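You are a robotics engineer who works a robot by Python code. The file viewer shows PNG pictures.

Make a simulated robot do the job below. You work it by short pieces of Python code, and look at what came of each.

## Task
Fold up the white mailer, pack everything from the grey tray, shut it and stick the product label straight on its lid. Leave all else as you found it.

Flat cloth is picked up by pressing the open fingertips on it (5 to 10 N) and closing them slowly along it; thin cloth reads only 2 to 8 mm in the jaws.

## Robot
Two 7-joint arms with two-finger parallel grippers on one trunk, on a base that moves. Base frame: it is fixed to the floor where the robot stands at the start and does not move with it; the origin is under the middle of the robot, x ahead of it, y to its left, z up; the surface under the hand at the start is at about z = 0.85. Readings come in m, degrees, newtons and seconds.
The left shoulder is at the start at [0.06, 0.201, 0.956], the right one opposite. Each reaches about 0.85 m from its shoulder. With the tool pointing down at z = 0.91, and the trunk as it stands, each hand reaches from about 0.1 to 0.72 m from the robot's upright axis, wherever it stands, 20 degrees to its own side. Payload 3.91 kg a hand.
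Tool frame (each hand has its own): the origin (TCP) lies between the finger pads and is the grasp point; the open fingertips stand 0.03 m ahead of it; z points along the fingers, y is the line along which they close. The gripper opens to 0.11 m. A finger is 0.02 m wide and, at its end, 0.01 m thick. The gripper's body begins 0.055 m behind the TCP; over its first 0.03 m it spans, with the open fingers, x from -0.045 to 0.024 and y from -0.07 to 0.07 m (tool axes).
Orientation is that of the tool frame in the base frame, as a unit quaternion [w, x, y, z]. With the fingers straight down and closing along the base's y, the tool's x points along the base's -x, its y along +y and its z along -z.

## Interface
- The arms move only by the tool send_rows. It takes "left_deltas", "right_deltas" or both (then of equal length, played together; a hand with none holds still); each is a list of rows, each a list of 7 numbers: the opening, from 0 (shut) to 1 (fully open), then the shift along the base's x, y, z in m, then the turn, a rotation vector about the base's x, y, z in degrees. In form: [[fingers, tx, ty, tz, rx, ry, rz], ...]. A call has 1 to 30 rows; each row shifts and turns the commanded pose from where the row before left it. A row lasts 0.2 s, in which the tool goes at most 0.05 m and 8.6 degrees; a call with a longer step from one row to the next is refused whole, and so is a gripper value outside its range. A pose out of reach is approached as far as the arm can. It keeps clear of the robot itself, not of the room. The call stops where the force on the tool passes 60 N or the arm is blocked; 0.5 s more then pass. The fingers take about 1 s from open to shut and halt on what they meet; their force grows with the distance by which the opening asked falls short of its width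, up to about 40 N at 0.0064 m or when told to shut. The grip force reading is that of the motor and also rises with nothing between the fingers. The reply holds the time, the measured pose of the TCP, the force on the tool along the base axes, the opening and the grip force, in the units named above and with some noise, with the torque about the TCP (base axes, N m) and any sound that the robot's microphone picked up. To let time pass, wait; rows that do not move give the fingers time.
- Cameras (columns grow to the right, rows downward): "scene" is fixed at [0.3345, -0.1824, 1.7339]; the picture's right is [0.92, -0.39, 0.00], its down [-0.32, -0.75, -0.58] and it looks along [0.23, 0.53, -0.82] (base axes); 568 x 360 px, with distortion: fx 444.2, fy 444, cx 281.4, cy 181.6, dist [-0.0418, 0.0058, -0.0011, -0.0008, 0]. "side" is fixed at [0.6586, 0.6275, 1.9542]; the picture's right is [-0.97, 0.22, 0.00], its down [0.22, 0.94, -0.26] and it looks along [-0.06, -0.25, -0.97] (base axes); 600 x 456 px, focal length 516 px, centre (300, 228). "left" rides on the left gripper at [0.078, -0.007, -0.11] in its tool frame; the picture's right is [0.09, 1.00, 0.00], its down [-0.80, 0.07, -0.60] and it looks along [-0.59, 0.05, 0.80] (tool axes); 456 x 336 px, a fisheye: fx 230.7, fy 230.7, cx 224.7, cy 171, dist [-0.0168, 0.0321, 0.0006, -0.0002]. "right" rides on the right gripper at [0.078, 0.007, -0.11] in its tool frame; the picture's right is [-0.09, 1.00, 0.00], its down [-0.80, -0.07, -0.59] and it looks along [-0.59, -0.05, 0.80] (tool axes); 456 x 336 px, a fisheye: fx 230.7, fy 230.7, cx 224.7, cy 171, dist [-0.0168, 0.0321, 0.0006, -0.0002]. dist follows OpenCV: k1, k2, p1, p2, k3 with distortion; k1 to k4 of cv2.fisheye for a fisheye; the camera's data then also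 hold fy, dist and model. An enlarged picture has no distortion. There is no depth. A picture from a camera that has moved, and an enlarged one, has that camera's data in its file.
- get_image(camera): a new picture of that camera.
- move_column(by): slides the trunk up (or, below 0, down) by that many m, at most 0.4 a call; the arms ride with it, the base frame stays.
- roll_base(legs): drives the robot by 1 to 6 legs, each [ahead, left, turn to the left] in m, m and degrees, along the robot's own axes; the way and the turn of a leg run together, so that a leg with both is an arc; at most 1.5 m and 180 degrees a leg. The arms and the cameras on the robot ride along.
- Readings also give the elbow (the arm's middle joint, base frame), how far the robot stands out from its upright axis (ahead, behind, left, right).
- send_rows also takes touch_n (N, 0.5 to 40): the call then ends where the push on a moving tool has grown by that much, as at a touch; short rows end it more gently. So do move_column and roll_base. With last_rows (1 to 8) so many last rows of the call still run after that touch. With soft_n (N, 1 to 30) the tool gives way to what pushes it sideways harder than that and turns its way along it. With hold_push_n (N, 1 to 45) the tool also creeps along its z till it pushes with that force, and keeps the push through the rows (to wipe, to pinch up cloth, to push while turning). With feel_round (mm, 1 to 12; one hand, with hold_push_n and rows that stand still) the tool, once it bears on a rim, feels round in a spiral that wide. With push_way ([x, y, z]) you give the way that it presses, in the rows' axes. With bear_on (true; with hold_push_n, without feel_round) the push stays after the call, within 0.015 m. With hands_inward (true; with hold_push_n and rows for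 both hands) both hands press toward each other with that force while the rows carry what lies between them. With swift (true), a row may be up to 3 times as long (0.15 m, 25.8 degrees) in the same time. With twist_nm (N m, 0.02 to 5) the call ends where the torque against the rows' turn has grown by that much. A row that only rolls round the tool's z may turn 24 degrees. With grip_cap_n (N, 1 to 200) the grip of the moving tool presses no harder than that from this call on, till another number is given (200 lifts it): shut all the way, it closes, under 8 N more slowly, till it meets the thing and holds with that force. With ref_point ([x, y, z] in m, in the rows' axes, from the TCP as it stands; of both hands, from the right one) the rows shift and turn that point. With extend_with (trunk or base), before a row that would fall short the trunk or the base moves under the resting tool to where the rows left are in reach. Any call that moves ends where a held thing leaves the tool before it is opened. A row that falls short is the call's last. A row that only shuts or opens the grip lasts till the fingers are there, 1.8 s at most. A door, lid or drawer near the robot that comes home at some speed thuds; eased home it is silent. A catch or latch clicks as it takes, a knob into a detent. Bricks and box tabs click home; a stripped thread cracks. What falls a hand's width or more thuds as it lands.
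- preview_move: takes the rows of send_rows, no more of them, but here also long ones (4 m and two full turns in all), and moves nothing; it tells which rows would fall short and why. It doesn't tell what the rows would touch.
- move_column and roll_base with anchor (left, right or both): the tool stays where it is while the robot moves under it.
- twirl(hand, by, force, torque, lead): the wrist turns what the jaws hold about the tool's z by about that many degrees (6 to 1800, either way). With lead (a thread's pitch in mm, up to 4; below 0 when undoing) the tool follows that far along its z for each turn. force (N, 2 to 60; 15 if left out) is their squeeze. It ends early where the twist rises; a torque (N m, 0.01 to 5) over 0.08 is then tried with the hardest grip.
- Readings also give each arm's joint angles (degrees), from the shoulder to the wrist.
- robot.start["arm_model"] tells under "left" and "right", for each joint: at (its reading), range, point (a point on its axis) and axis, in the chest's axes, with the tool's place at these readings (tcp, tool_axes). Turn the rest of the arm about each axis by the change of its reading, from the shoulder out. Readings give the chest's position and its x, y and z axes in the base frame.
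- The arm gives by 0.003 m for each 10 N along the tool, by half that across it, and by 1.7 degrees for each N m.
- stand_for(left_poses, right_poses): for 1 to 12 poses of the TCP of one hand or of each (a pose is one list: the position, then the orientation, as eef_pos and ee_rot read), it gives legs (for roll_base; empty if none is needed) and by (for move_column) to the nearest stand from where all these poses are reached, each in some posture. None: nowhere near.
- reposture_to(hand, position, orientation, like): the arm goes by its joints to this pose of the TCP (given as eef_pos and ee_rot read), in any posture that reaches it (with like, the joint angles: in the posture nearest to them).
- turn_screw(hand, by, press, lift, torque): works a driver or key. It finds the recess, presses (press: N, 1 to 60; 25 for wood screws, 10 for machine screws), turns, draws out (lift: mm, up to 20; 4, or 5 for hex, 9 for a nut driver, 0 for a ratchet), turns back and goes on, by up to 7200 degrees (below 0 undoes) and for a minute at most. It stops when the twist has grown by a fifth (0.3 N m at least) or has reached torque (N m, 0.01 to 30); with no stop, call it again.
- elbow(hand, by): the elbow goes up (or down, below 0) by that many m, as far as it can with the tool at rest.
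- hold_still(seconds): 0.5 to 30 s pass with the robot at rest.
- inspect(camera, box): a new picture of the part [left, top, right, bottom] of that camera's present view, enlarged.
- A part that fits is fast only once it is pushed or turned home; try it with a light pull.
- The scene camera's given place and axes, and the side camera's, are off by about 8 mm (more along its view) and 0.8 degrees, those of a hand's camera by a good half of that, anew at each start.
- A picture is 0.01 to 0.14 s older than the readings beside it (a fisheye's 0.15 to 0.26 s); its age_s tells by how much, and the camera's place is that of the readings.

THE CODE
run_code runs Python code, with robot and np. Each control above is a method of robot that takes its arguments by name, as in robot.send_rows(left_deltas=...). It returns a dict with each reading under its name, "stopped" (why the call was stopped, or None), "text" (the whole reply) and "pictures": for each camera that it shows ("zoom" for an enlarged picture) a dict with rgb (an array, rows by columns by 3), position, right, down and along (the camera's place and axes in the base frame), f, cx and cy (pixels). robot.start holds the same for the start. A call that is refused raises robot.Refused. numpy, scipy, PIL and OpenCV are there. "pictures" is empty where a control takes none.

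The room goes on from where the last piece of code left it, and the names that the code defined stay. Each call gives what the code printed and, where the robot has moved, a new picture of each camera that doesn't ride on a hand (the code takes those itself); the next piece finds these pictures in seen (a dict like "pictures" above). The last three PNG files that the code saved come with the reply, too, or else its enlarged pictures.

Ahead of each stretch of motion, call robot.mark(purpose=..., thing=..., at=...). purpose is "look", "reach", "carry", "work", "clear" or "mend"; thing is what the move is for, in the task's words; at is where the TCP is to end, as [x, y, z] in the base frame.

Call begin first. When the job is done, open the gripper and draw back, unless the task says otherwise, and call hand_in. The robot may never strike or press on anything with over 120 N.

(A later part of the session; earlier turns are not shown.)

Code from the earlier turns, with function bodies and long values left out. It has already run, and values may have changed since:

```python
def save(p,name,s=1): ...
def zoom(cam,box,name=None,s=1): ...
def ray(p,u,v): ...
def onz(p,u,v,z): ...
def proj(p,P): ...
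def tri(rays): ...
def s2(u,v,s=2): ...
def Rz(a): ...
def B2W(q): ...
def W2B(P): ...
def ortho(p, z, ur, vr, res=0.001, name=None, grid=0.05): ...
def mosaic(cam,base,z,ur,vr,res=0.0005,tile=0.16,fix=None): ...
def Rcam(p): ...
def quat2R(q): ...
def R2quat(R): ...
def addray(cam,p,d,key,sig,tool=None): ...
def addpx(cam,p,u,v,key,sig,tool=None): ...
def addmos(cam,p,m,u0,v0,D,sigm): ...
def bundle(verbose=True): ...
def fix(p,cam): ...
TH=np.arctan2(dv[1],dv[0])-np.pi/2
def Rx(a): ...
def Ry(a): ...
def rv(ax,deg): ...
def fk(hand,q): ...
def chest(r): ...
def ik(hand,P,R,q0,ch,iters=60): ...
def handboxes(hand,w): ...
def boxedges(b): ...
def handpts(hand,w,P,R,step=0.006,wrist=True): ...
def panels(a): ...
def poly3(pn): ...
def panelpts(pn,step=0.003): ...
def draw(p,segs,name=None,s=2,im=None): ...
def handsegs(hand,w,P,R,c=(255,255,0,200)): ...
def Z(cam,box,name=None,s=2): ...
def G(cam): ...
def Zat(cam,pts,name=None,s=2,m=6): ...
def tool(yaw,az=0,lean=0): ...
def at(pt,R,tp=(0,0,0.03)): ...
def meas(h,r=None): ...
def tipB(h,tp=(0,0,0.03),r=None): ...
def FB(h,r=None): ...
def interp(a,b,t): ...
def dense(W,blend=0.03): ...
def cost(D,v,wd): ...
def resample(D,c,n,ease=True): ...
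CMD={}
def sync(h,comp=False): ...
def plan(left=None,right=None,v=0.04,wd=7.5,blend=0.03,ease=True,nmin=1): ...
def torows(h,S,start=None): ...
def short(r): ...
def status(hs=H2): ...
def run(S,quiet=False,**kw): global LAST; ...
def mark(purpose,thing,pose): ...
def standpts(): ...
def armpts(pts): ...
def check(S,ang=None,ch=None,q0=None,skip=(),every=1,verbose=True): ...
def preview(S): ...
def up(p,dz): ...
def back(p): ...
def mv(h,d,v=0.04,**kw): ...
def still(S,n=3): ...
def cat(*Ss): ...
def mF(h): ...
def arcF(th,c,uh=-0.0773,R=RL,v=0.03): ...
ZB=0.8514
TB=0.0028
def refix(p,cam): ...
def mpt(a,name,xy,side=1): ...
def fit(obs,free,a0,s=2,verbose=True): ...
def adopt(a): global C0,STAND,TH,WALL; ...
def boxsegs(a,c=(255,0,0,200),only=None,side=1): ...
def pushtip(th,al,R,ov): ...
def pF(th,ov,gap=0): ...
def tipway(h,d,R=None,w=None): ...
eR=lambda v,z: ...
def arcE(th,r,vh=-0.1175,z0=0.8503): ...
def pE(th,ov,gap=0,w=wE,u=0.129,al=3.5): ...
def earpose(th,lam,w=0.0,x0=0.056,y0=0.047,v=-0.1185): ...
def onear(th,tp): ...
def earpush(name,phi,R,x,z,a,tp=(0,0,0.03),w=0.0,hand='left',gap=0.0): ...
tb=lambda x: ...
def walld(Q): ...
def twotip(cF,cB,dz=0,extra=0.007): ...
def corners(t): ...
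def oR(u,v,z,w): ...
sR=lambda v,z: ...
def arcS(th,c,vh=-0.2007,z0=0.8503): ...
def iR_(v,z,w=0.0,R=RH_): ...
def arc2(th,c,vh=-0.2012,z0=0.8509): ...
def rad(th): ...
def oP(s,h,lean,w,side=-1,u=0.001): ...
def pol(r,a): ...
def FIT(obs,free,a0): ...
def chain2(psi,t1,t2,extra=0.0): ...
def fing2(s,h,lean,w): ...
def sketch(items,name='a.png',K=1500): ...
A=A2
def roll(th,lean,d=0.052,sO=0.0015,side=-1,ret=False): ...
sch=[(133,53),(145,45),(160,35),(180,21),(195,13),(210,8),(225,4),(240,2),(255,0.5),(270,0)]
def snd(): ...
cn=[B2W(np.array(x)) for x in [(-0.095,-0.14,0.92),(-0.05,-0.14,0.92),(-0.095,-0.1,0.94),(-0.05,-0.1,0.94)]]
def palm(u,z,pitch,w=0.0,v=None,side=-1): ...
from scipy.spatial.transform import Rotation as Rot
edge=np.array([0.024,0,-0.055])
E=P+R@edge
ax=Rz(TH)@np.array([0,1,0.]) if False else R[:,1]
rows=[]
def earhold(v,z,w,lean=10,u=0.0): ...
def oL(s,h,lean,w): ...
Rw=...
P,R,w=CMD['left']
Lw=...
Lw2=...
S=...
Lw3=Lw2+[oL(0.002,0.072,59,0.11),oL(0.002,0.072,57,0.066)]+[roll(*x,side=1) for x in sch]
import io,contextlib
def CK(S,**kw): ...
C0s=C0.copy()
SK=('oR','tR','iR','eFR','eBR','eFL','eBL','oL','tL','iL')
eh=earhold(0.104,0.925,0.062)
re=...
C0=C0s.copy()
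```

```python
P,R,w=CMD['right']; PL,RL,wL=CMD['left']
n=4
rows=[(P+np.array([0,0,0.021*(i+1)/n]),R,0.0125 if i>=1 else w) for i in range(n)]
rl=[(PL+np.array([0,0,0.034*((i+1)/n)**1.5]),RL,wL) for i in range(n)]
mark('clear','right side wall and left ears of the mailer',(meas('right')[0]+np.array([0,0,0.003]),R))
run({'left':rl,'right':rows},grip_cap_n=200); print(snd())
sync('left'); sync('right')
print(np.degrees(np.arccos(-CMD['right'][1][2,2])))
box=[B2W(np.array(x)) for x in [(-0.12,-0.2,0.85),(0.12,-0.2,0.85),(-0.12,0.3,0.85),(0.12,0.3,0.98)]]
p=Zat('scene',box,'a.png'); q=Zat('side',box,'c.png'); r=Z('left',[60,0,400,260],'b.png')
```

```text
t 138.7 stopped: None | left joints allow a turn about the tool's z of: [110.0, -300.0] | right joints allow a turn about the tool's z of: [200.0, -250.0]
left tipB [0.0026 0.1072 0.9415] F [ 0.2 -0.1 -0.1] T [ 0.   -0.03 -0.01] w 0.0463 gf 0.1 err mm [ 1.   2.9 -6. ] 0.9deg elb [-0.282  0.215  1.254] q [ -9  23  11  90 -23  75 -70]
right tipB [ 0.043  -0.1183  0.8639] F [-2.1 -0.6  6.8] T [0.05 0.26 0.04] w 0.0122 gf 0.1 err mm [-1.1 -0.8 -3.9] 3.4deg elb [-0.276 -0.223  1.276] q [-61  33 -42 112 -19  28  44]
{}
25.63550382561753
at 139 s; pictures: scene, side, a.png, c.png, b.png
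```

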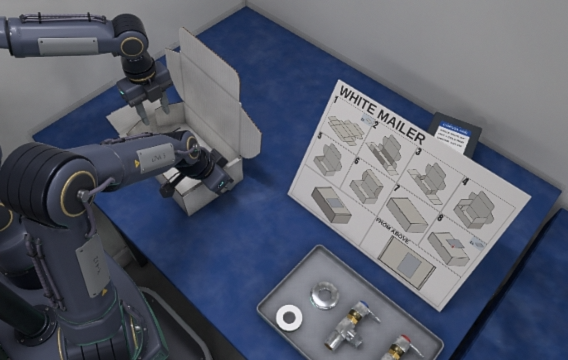

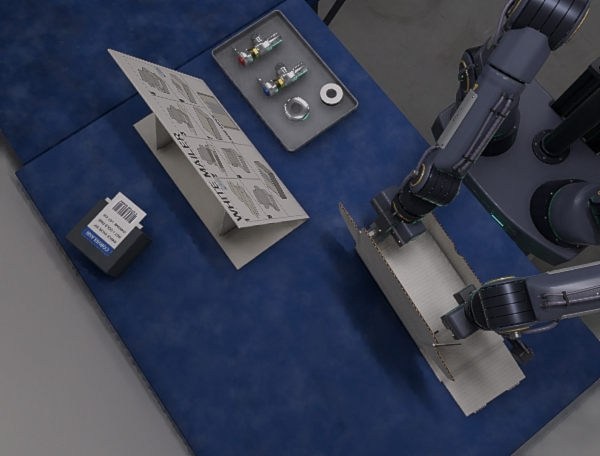

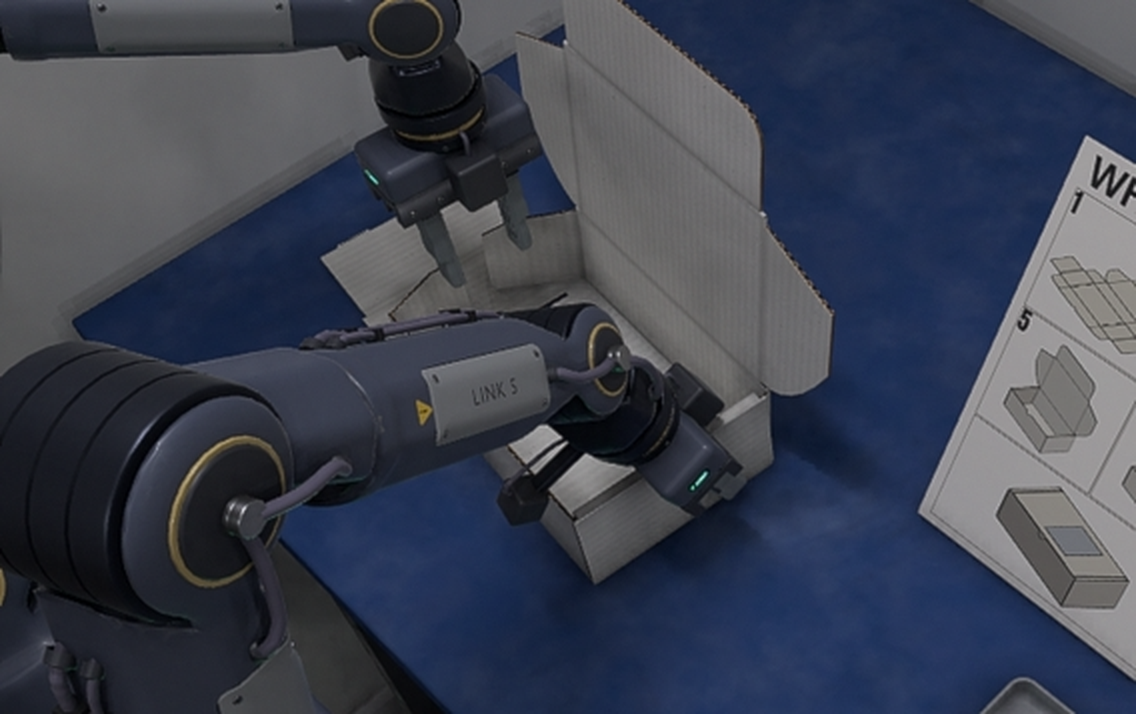

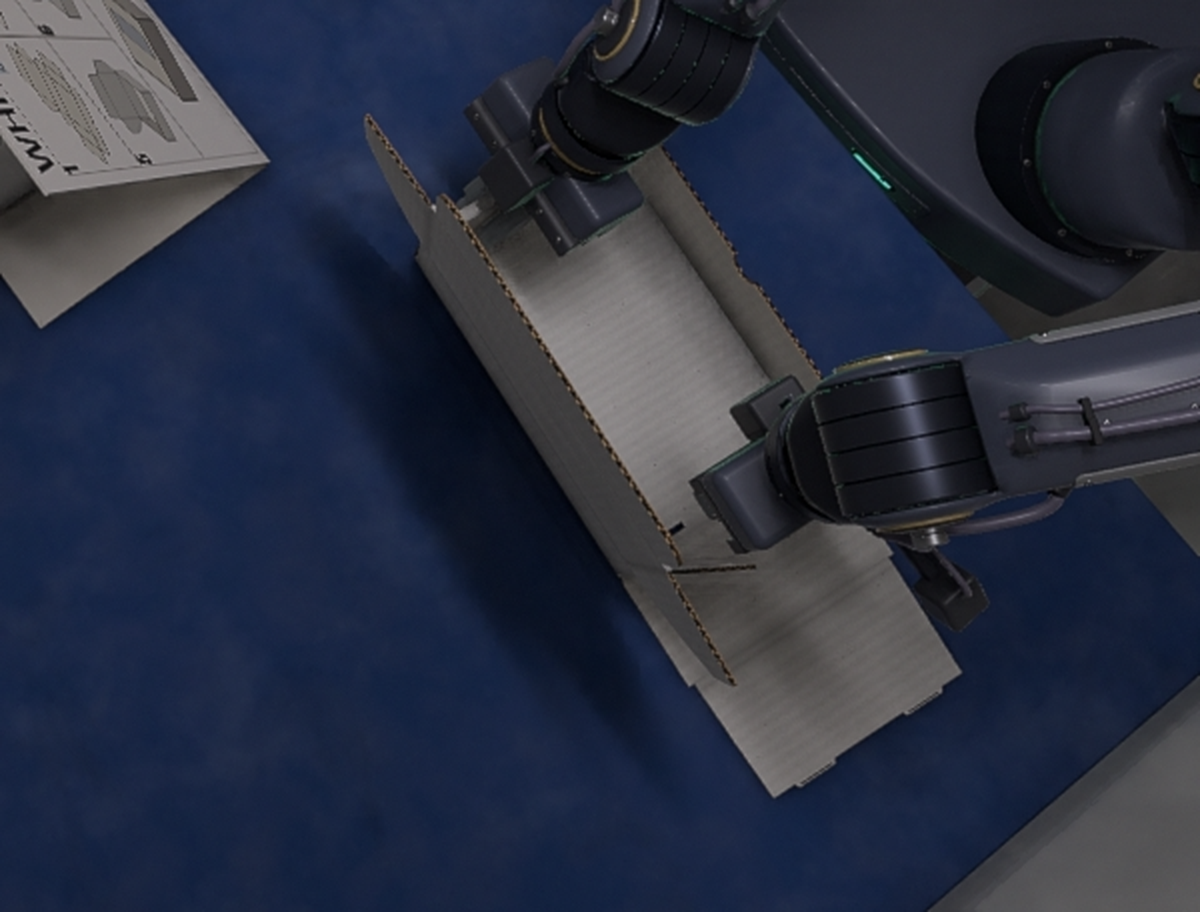

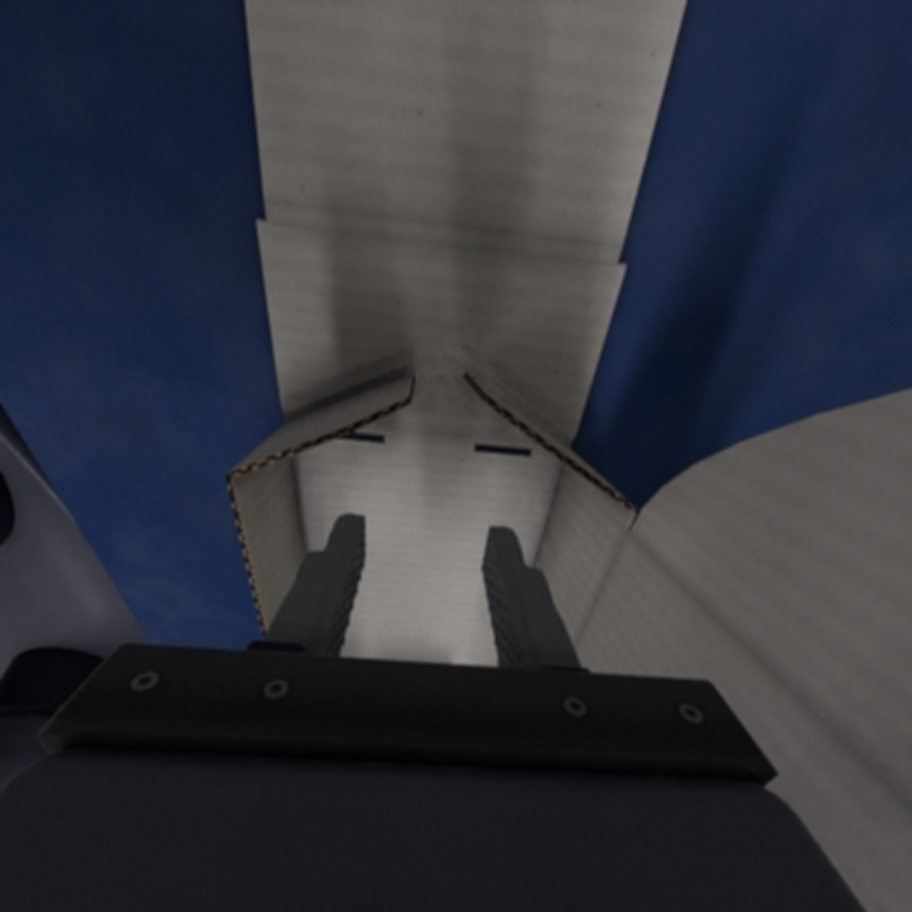

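```python
A2=dict(A); A2.update(F=88,B=85,eFL=65,eBL=62)
obs=[(r,(230,476),'F',(0.078,-0.1202)),(r,(636,512),'B',(0.0775,0.1202)),(r,(466,375),'eBL',(0.0755,-0.06)),(r,(411,398),'eFL',(0.0755,0.06)),(q,(756,567),'eBL',(0.0755,-0.06)),(p,(484,234),'eBL',(0.0755,-0.06)),(p,(567,42),'lid',(0.1548,0.1125)),(p,(763,215),'lid',(0.1548,-0.1125)),(q,(668,569),'lid',(0.1548,0.1125)),(q,(433,207),'lid',(0.1548,-0.1125))]
print(mpt(A2,'F',(0.078,-0.1202)),mpt(A2,'eFL',(0.0755,0.06)),mpt(A2,'eBL',(0.0755,-0.06)))
A2=FIT(obs,['F','B','eFL','eBL','lid'],A2)
ONL=['oL','tL','iL','eFL','eBL','F','B','lid','oR']
draw(q,boxsegs(A2,only=ONL),'c.png'); draw(r,boxsegs(A2,only=ONL),'b.png')
```

```text
[-0.0803  0.1202  0.9294] [-0.0121  0.1501  0.9138] [0.0172 0.1537 0.917 ]
{'F': 92.28, 'B': 85.48, 'eFL': 63.77, 'eBL': 58.44, 'lid': -3.13} res mm [1.7 5.1 8.2 1.1 2.3 2.9 0.9 3.8 0.5 2.7]
at 139 s; pictures: c.png, b.png
```

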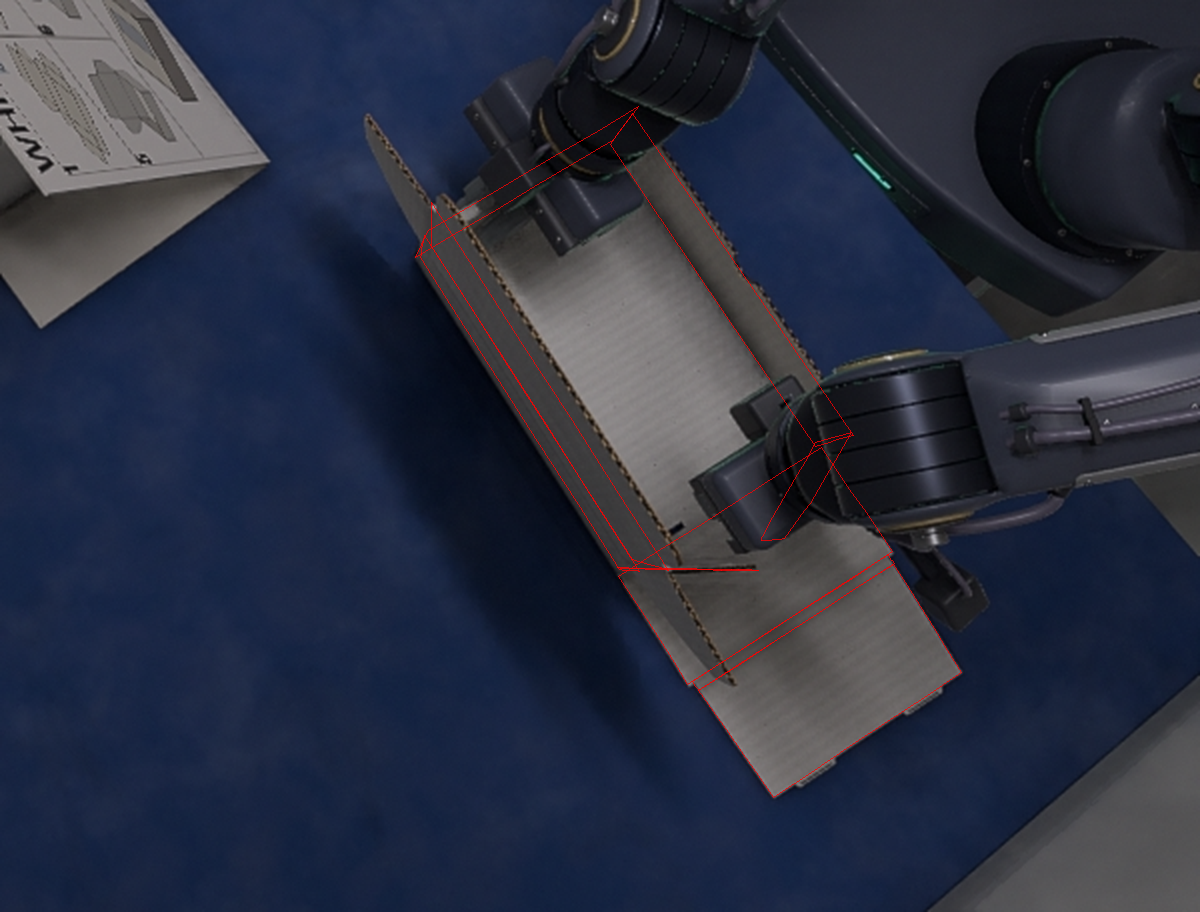

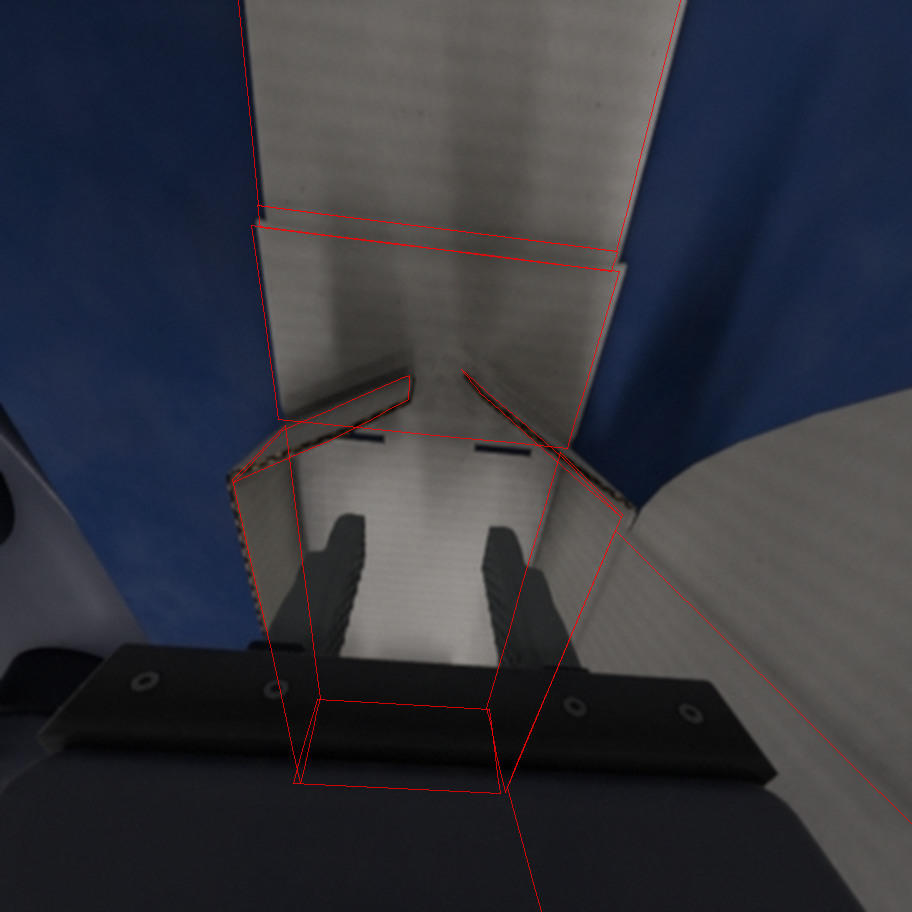

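```python
A.update(F=89,B=84,lid=-1.5,eFL=63,eBL=59)
vv=-0.1183
Rw=[palm(0.036,0.874,21,0.0125,v=vv-0.004),palm(0.026,0.880,15,0.0125,v=vv-0.032),palm(0.016,0.886,9,0.0125,v=vv-0.0615)]
Lw=[at((0.002,0.135,0.955),tool(-70,90,0))+(0.06,),at((0,0.19,0.945),tool(-30,90,2))+(0.08,),oL(0.108,0.05,3.5,0.085)]
S=plan(left=Lw,right=Rw,v=0.03)
print(len(S['left']),[tb(x)[1] for x in S['right']])
check(S,ang=dict(A),skip=('oR','tR','iR','eFR','eBR'))
```

```text
13 [np.float64(-0.119), np.float64(-0.1204), np.float64(-0.1232), np.float64(-0.1281), np.float64(-0.1339), np.float64(-0.14), np.float64(-0.1461), np.float64(-0.1522), np.float64(-0.1583), np.float64(-0.1645), np.float64(-0.1706), np.float64(-0.1767), np.float64(-0.1798)]
13 rows {'left -ikerr': (-0.0002, 10), 'left jmargin': (38.4435, (3, 6)), 'left wall': (0.092, 8), 'left stand': (0.3481, 0), 'left table': (0.0508, 12), 'right -ikerr': (-0.0001, 11), 'right jmargin': (40.2891, (0, 4)), 'right wall': (0.4513, 0), 'right stand': (0.1161, 10), 'right table': (0.0114, 0), 'right base': (0.01, 0), 'hand-hand': (0.1301, 0), 'arm-arm': (0.1523, 0), 'left eFL': (0.0053, 10)}
{'left': array([ -8,  22,  -7,  92, -15,  67,   1]), 'right': array([-48,  24, -36, 107, -11,  50,  27])}
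at 139 s; pictures: none, as the robot has not moved
```

```python
mark('carry','white mailer',Rw[-1])
run(S); print(snd())
C0=C0+Rz(TH)@np.array([0,-0.06,0])
box=[B2W(np.array(x)) for x in [(-0.12,-0.2,0.85),(0.12,-0.2,0.85),(-0.12,0.3,0.85),(0.12,0.3,0.98)]]
p=Zat('scene',box,'a.png'); q=Zat('side',box,'c.png'); r=G('left')
draw(q,boxsegs(A,only=ONL),'c.png'); draw(p,boxsegs(A,only=ONL),'a.png')
```

```text
t 142.5 stopped: None | left joints allow a turn about the tool's z of: [190.0, -230.0] | right joints allow a turn about the tool's z of: [210.0, -220.0]
left tipB [-0.0025  0.1897  0.9043] F [-0.4  0.2 -0.2] T [-0.01 -0.02  0.02] w 0.0854 gf 0.1 err mm [-2.4  0.9  0.3] 0.3deg elb [-0.292  0.221  1.257] q [ -8  21  -7  93 -15  68   2]
right tipB [ 0.015  -0.1798  0.8845] F [ 0.3 -0.5 -0.6] T [0.01 0.02 0.  ] w 0.0123 gf 0.3 err mm [-1.3  0.2 -1.5] 0.7deg elb [-0.266 -0.287  1.282] q [-48  24 -36 107 -12  50  28]
{}
at 143 s; pictures: scene, side, c.png, a.png
```

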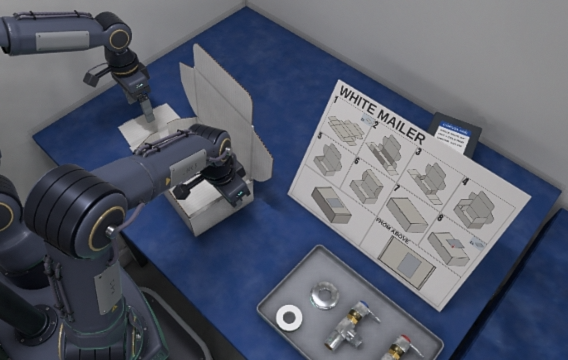

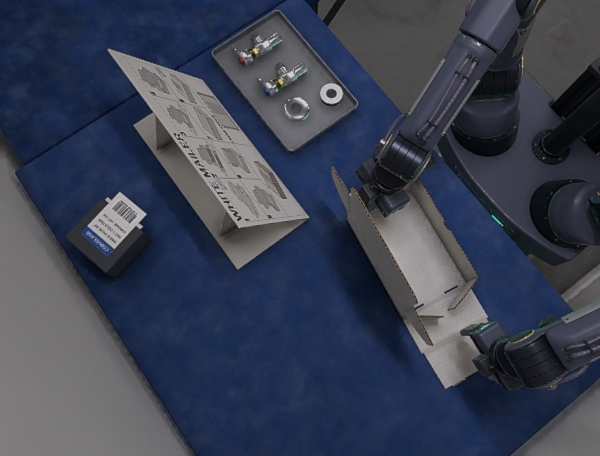

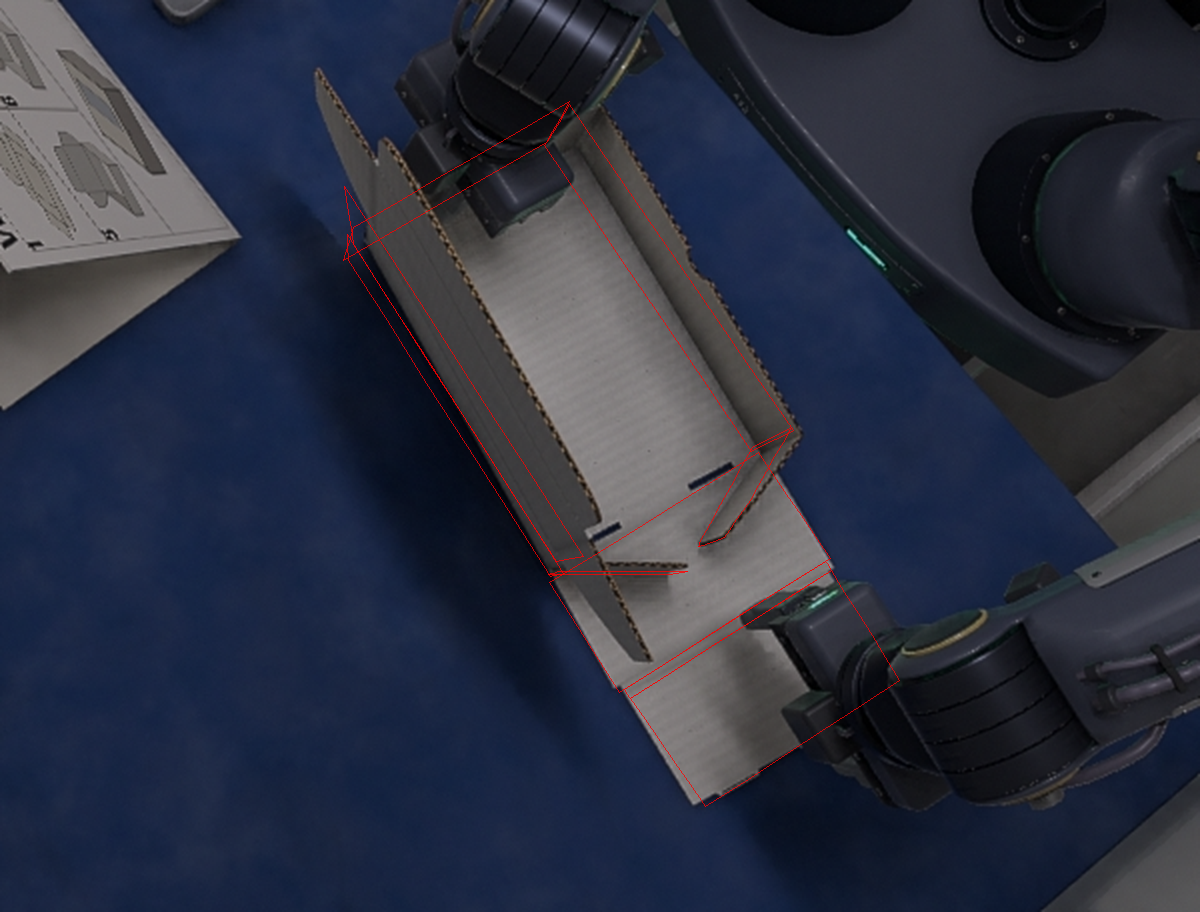

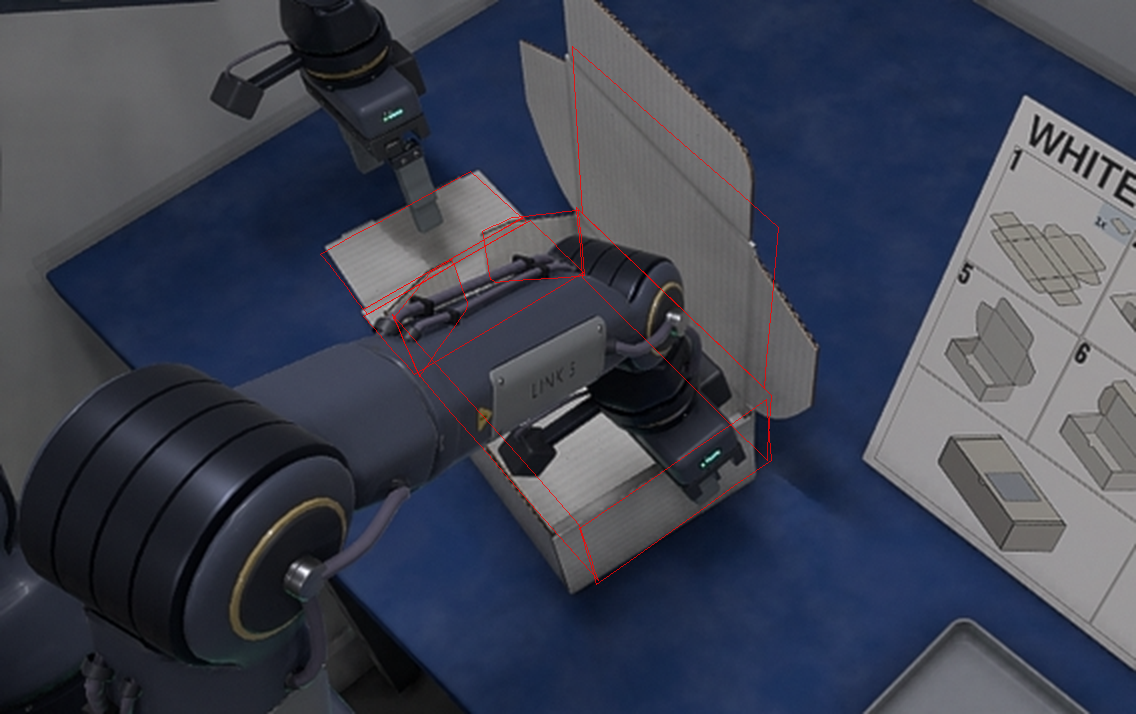

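```python
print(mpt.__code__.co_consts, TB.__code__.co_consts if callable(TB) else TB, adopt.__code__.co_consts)
l=Z('left',[60,0,400,260],'b.png')
```

```text
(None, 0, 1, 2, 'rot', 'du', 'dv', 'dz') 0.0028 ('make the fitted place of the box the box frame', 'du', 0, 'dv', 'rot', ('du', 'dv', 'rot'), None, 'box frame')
at 143 s; pictures: b.png
```

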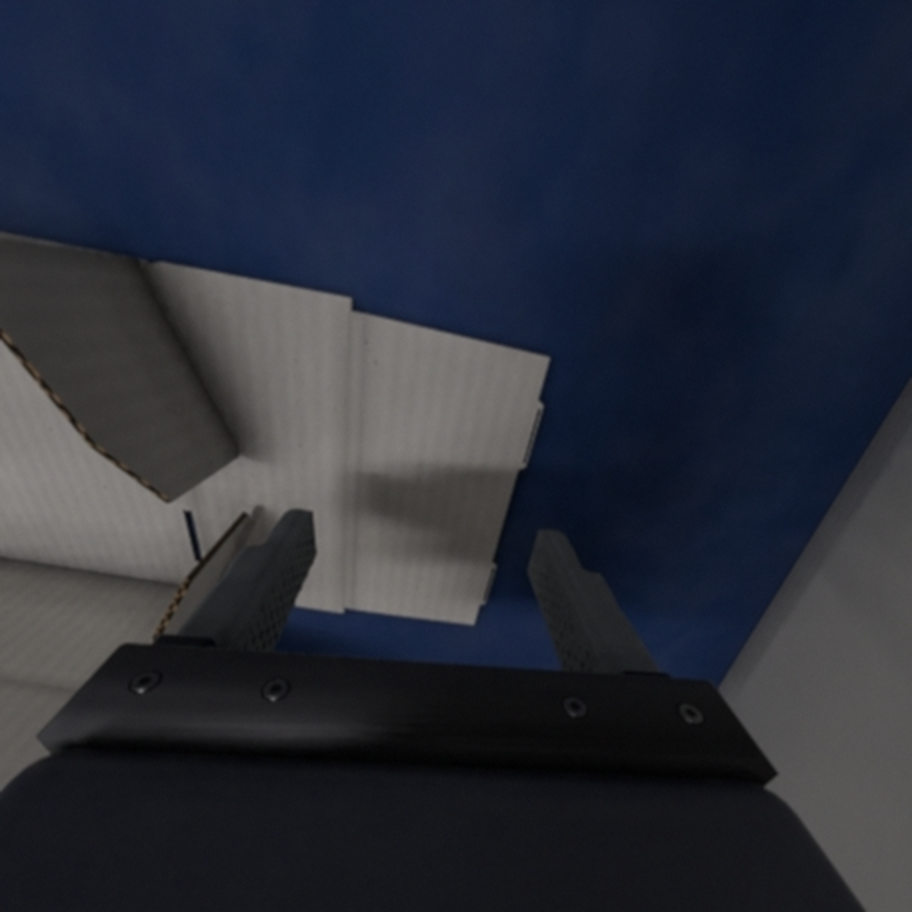

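```python
A2=dict(A); A2.update(du=0,dv=0,rot=0)
print(mpt(A2,'iL',(0.0764,0.0733)),mpt(A2,'oL',(0.078,0.0803)),mpt(A2,'oR',(0,-0.0803)))
obs=[(q,(693,804),'iL',(0.0764,-0.0733)),(q,(615,688),'oL',(0.078,-0.0803)),(q,(834,570),'oL',(0.078,0.0803)),(p,(325,247),'iL',(0.0764,0.0733)),(p,(477,170),'iL',(0.0764,-0.0733)),(p,(570,592),'oR',(0,-0.0803)),(p,(754,478),'oR',(0,0.0803)),
 (l,(550,357),'iL',(0.0764,0.0733)),(l,(475,625),'iL',(0.0764,-0.0733)),(l,(352,297),'oL',(0.078,0.0803)),(l,(345,613),'oL',(0.078,-0.0803)),
 (q,(801,434),'F',(0.078,-0.1202)),(q,(688,567),'eBL',(0.0755,-0.06)),(p,(484,233),'eBL',(0.0755,-0.06)),(l,(170,501),'eFL',(0.0755,0.06)),(q,(722,540),'eFL',(0.0755,0.06)),(p,(569,56),'lid',(0.1548,0.1125)),(p,(752,243),'lid',(0.1548,-0.1125)),(q,(590,531),'lid',(0.1548,0.1125)),(q,(377,160),'lid',(0.1548,-0.1125))]
A2=FIT(obs,['du','dv','rot','F','B','eFL','eBL'],A2)
draw(q,boxsegs(A2,only=ONL),'c.png'); draw(l,boxsegs(A2,only=ONL),'b.png'); draw(p,boxsegs(A2,only=ONL),'a.png')
```

```text
[-0.0733  0.2842  0.8528] [-0.0803  0.2012  0.8528] [-0.0803 -0.1218  0.8514]
{'du': -11.02, 'dv': 1.47, 'rot': -3.53, 'F': 90.51, 'B': 84.97, 'eFL': 63.97, 'eBL': 59.5} res mm [1.7 0.4 1.3 0.6 1.5 1.  1.1 0.5 0.9 1.6 2.6 2.4 1.5 3.3 1.1 1.1 1.5 3.8 4.  1.1]
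at 143 s; pictures: c.png, b.png, a.png
```

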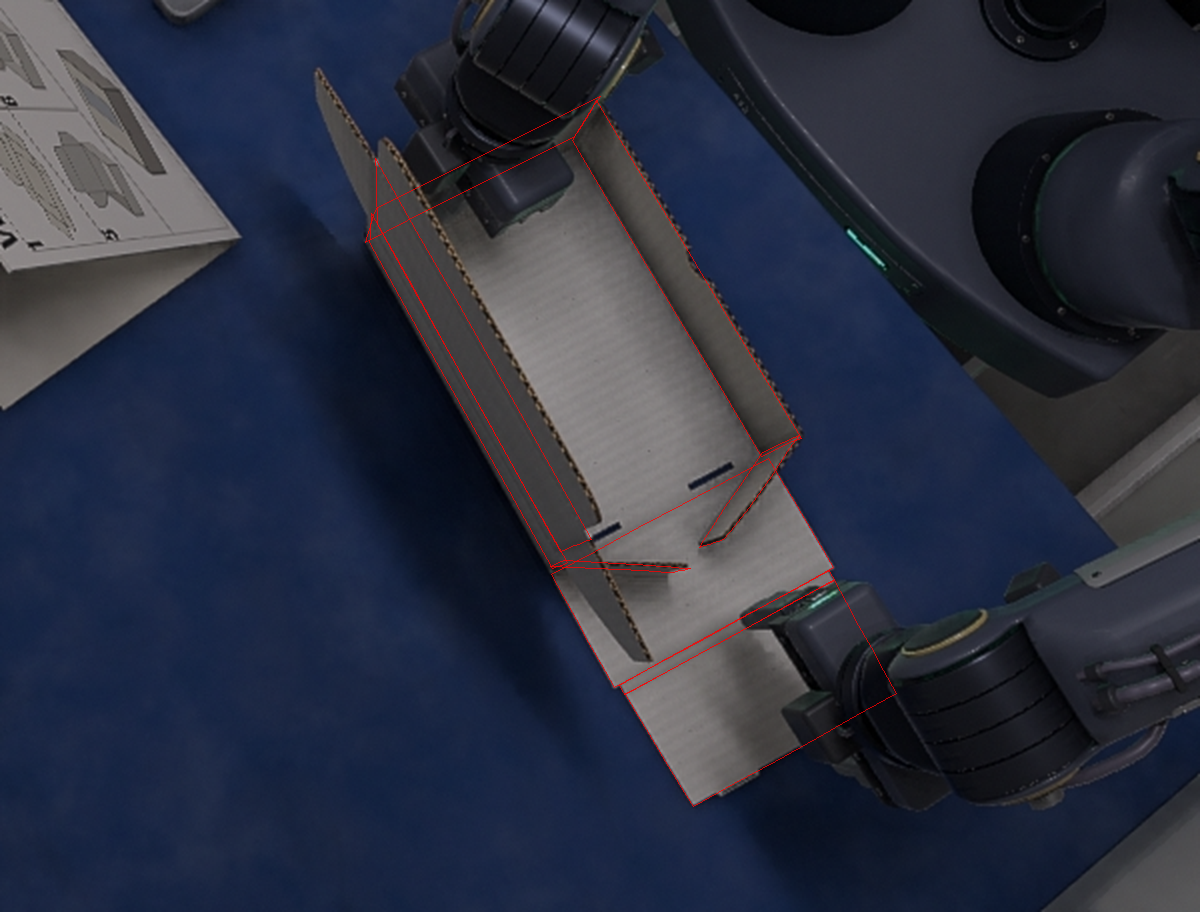

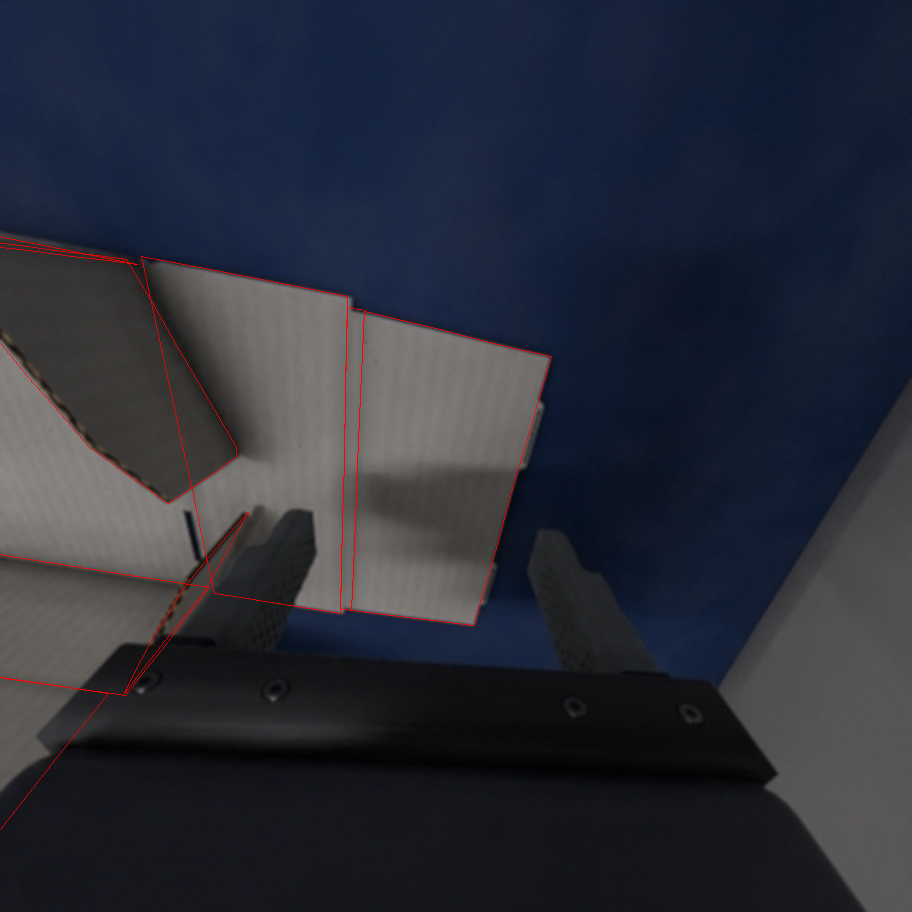

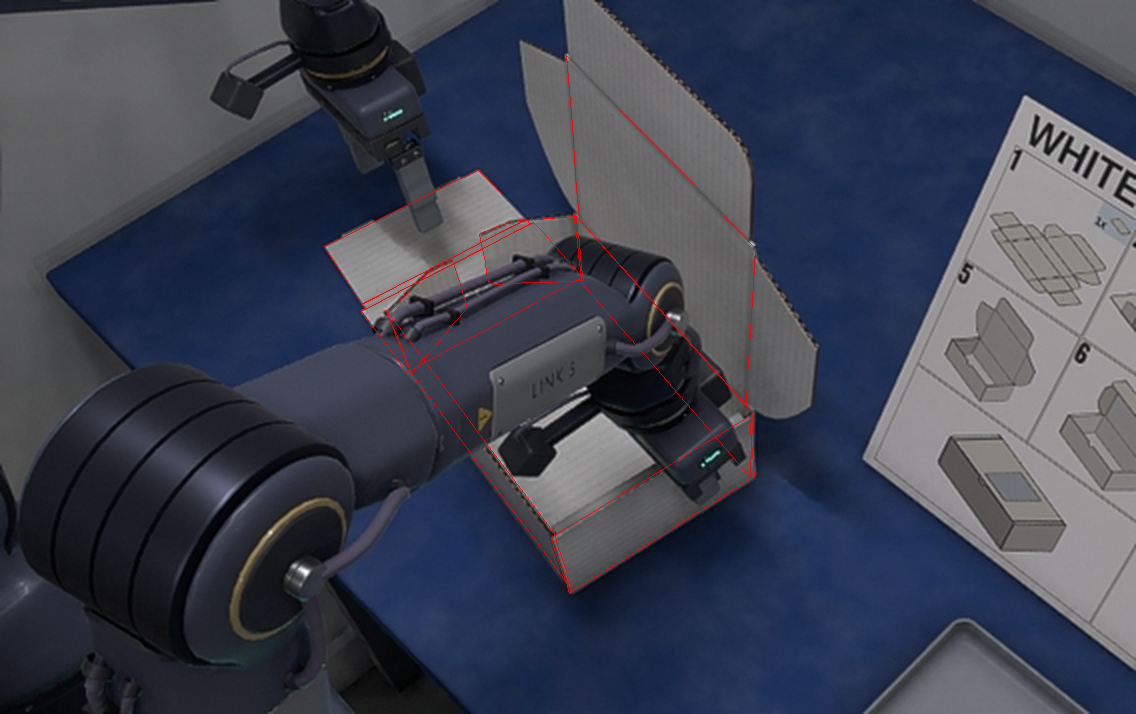

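```python
A=A2; r_=adopt(A)
if isinstance(r_,dict): A=r_
print(A,C0,np.degrees(TH)); status()
def hook(s,h,w=0.06,lean=12,u=0.002): return at((u,0.1232+s,ZB+h),tool(90,-90,lean))+(w,)
sync('left')
P,R,w=CMD['right']
Rw=[(P-R[:,2]*0.012,R,0.032),at((0.0,-0.112,0.952),tool(8,180,4))+(0.04,),at((-0.012,0.0,0.965),tool(55,-90,5))+(0.055,),hook(0.036,0.10),hook(0.046,0.075),hook(0.046,0.052)]
Lw=[oL(0.167,0.02,0,0.04),oL(0.167,0.008,0,0.03)]
S=plan(left=Lw,right=Rw)
print(CK(S,ang=dict(A),skip=()))
S2=plan(left=Lw+[oL(0.167,0.0,0,0.03)],right=Rw+[hook(0.0,0.035),hook(-0.03,0.015),hook(-0.03,0.004)])
print(CK(S2,ang=dict(A),skip=('eFL','eBL')))
hk=hook(-0.03,0.004)
for nm,l in [('land',oL(0.166,0.002,3.5,0.085)),('60',oL(0.121,0.059,3.5,0.085)),('60b',oL(0.121,0.059,3.5,0.05)),('a',oL(0.103,0.052,18,0.045)),('b',oL(*pol(0.106,43),30,0.04)),('c',oL(0.038,0.092,40,0.04)),('c2',oL(0.046,0.062,40,0.04)),('d',oL(0.091,0.022,40,0.07)),('e',oL(0.057,0.048,45,0.06))]:
    t=CK({'left':[l],'right':[hk]},ang=dict(A,eFL=140,eBL=140),skip=SK)
    print(nm,re.findall(r"'(left wall|hand-hand|arm-arm|right lid|right F|right dL|right tuck|left dL)': \(([-0-9.]+)",t))
```

```text
box frame [0.3844 0.4512 0.    ] 14.038589556622982
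{'F': np.float64(90.50758147393628), 'eBR': 90, 'B': np.float64(84.9748684429246), 'lid': -1.5, 'eFL': np.float64(63.97182778496655), 'eBL': np.float64(59.50333470383702), 'eFR': 90, 'oR': 90, 'tR': 88, 'iR': 92} [0.3844 0.4512 0.    ] 14.038589556622982
left tipB [-0.0068  0.2482  0.9043] F [-0.5  0.2 -0.2] T [-0.   -0.02  0.02] w 0.0854 gf 0.1 err mm [-2.4  0.8  0.3] 0.3deg elb [-0.298  0.261  1.257] q [ -8  21  -7  93 -15  68   2]
right tipB [ 0.0334 -0.1195  0.8845] F [ 0.3 -0.5 -0.6] T [0.   0.02 0.  ] w 0.0123 gf 0.3 err mm [-1.3  0.1 -1.5] 0.7deg elb [-0.241 -0.244  1.282] q [-48  24 -36 107 -12  50  28]
16 rows {'left -ikerr': (-0.0, 15), 'left jmargin': (47.4876, (0, 6)), 'left wall': (0.0945, 15), 'left stand': (0.3896, 0), 'left table': (0.0094, 15), 'right -ikerr': (-0.0001, 0), 'right jmargin': (44.0757, (8, 6)), 'right wall': (0.266, 15), 'right stand': (0.118, 0), 'right table': (0.0401, 0), 'right eBR': (0.0102, 0), 'right oR': (0.0068, 0), 'right tR': (0.0069, 0), 'right iR': (0.0072, 0), 'hand-hand': (0.0322, 15), 'arm-arm': (0.048, 15), 'left iL': (0.008, 15), 'right eBL': (0.0028, 15), 'right eFL': (0.0095, 15)}
{'left': array([ -5,  26,  -8,  94, -19,  61,  -3]), 'right': array([-46,  50,  -7,  71,  -3,  63, -38])}
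18 rows {'left -ikerr': (-0.0001, 16), 'left jmargin': (47.4734, (0, 6)), 'left wall': (0.0945, 16), 'left stand': (0.3895, 0), 'left table': (0.0014, 17), 'right -ikerr': (-0.0001, 0), 'right jmargin': (44.0258, (8, 6)), 'right wall': (0.2676, 14), 'right stand': (0.118, 0), 'right table': (0.0033, 17), 'right eBR': (0.0103, 0), 'right oR': (0.0069, 0), 'right tR': (0.007, 0), 'right iR': (0.0073, 0), 'hand-hand': (0.031, 14), 'arm-arm': (0.0471, 14), 'left iL': (0.0004, 17), 'right base': (0.0026, 17)}
{'left': array([ -5,  26,  -8,  95, -19,  59,  -3]), 'right': array([-40,  43,  -8,  89,  -4,  51, -44])}
land [('left wall', '0.0962'), ('hand-hand', '0.0798'), ('arm-arm', '0.1069')]
60 [('left wall', '0.1067'), ('hand-hand', '0.0314'), ('arm-arm', '0.0728')]
60b [('left wall', '0.1023'), ('hand-hand', '0.0636'), ('arm-arm', '0.089')]
a [('left wall', '0.0853'), ('hand-hand', '0.0659'), ('arm-arm', '0.1282')]
b [('left wall', '0.0755'), ('hand-hand', '0.0479'), ('arm-arm', '0.1519')]
c [('left wall', '0.0724'), ('hand-hand', '0.0082'), ('arm-arm', '0.1478')]
c2 [('left wall', '0.0675'), ('hand-hand', '0.0259'), ('arm-arm', '0.1515')]
d [('left wall', '0.056'), ('hand-hand', '0.0543'), ('arm-arm', '0.1821')]
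e [('left wall', '0.0586'), ('hand-hand', '0.027'), ('arm-arm', '0.1701')]
at 143 s; pictures: none, as the robot has not moved
```

```python
Rw=[(P-R[:,2]*0.012,R,0.032),at((0.0,-0.112,0.952),tool(8,180,4))+(0.04,),at((-0.012,0.0,0.965),tool(55,-90,5))+(0.055,),hook(0.040,0.10),hook(0.05,0.075),hook(0.05,0.052)]
Lw=[oL(0.167,0.02,0,0.04),oL(0.167,0.006,0,0.03),oL(0.167,-0.003,0,0.03)]
S=plan(left=Lw,right=Rw)
mark('reach','left ears of the mailer',Rw[-1])
run(S); print(snd())
boxL=[B2W(np.array(x)) for x in [(-0.1,0.0,0.85),(0.1,0.0,0.85),(-0.1,0.3,0.85),(0.1,0.3,1.0)]]
p=Zat('scene',boxL,'a.png'); q=Zat('side',boxL,'c.png'); l=Z('left',[20,0,360,260],'b.png')
```

```text
t 146.5 stopped: None | left joints allow a turn about the tool's z of: [190.0, -220.0] | right joints allow a turn about the tool's z of: [150.0, -160.0]
left tipB [-0.0001  0.2731  0.8527] F [-2.6 -1.5  9.4] T [-0.21  0.07 -0.03] w 0.0302 gf 0.7 err mm [-0.4 -1.9  4.3] 0.6deg elb [-0.271  0.264  1.245] q [ -5  26  -8  95 -19  59  -2]
right tipB [0.0033 0.1742 0.9   ] F [0.1 0.5 0.7] T [-0.   -0.01  0.  ] w 0.0594 gf 0.1 err mm [ 1.3  0.9 -3.4] 0.5deg elb [-0.168 -0.117  1.223] q [-45  50  -6  71  -3  63 -37]
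{}
at 146 s; pictures: scene, side, a.png, c.png, b.png
```

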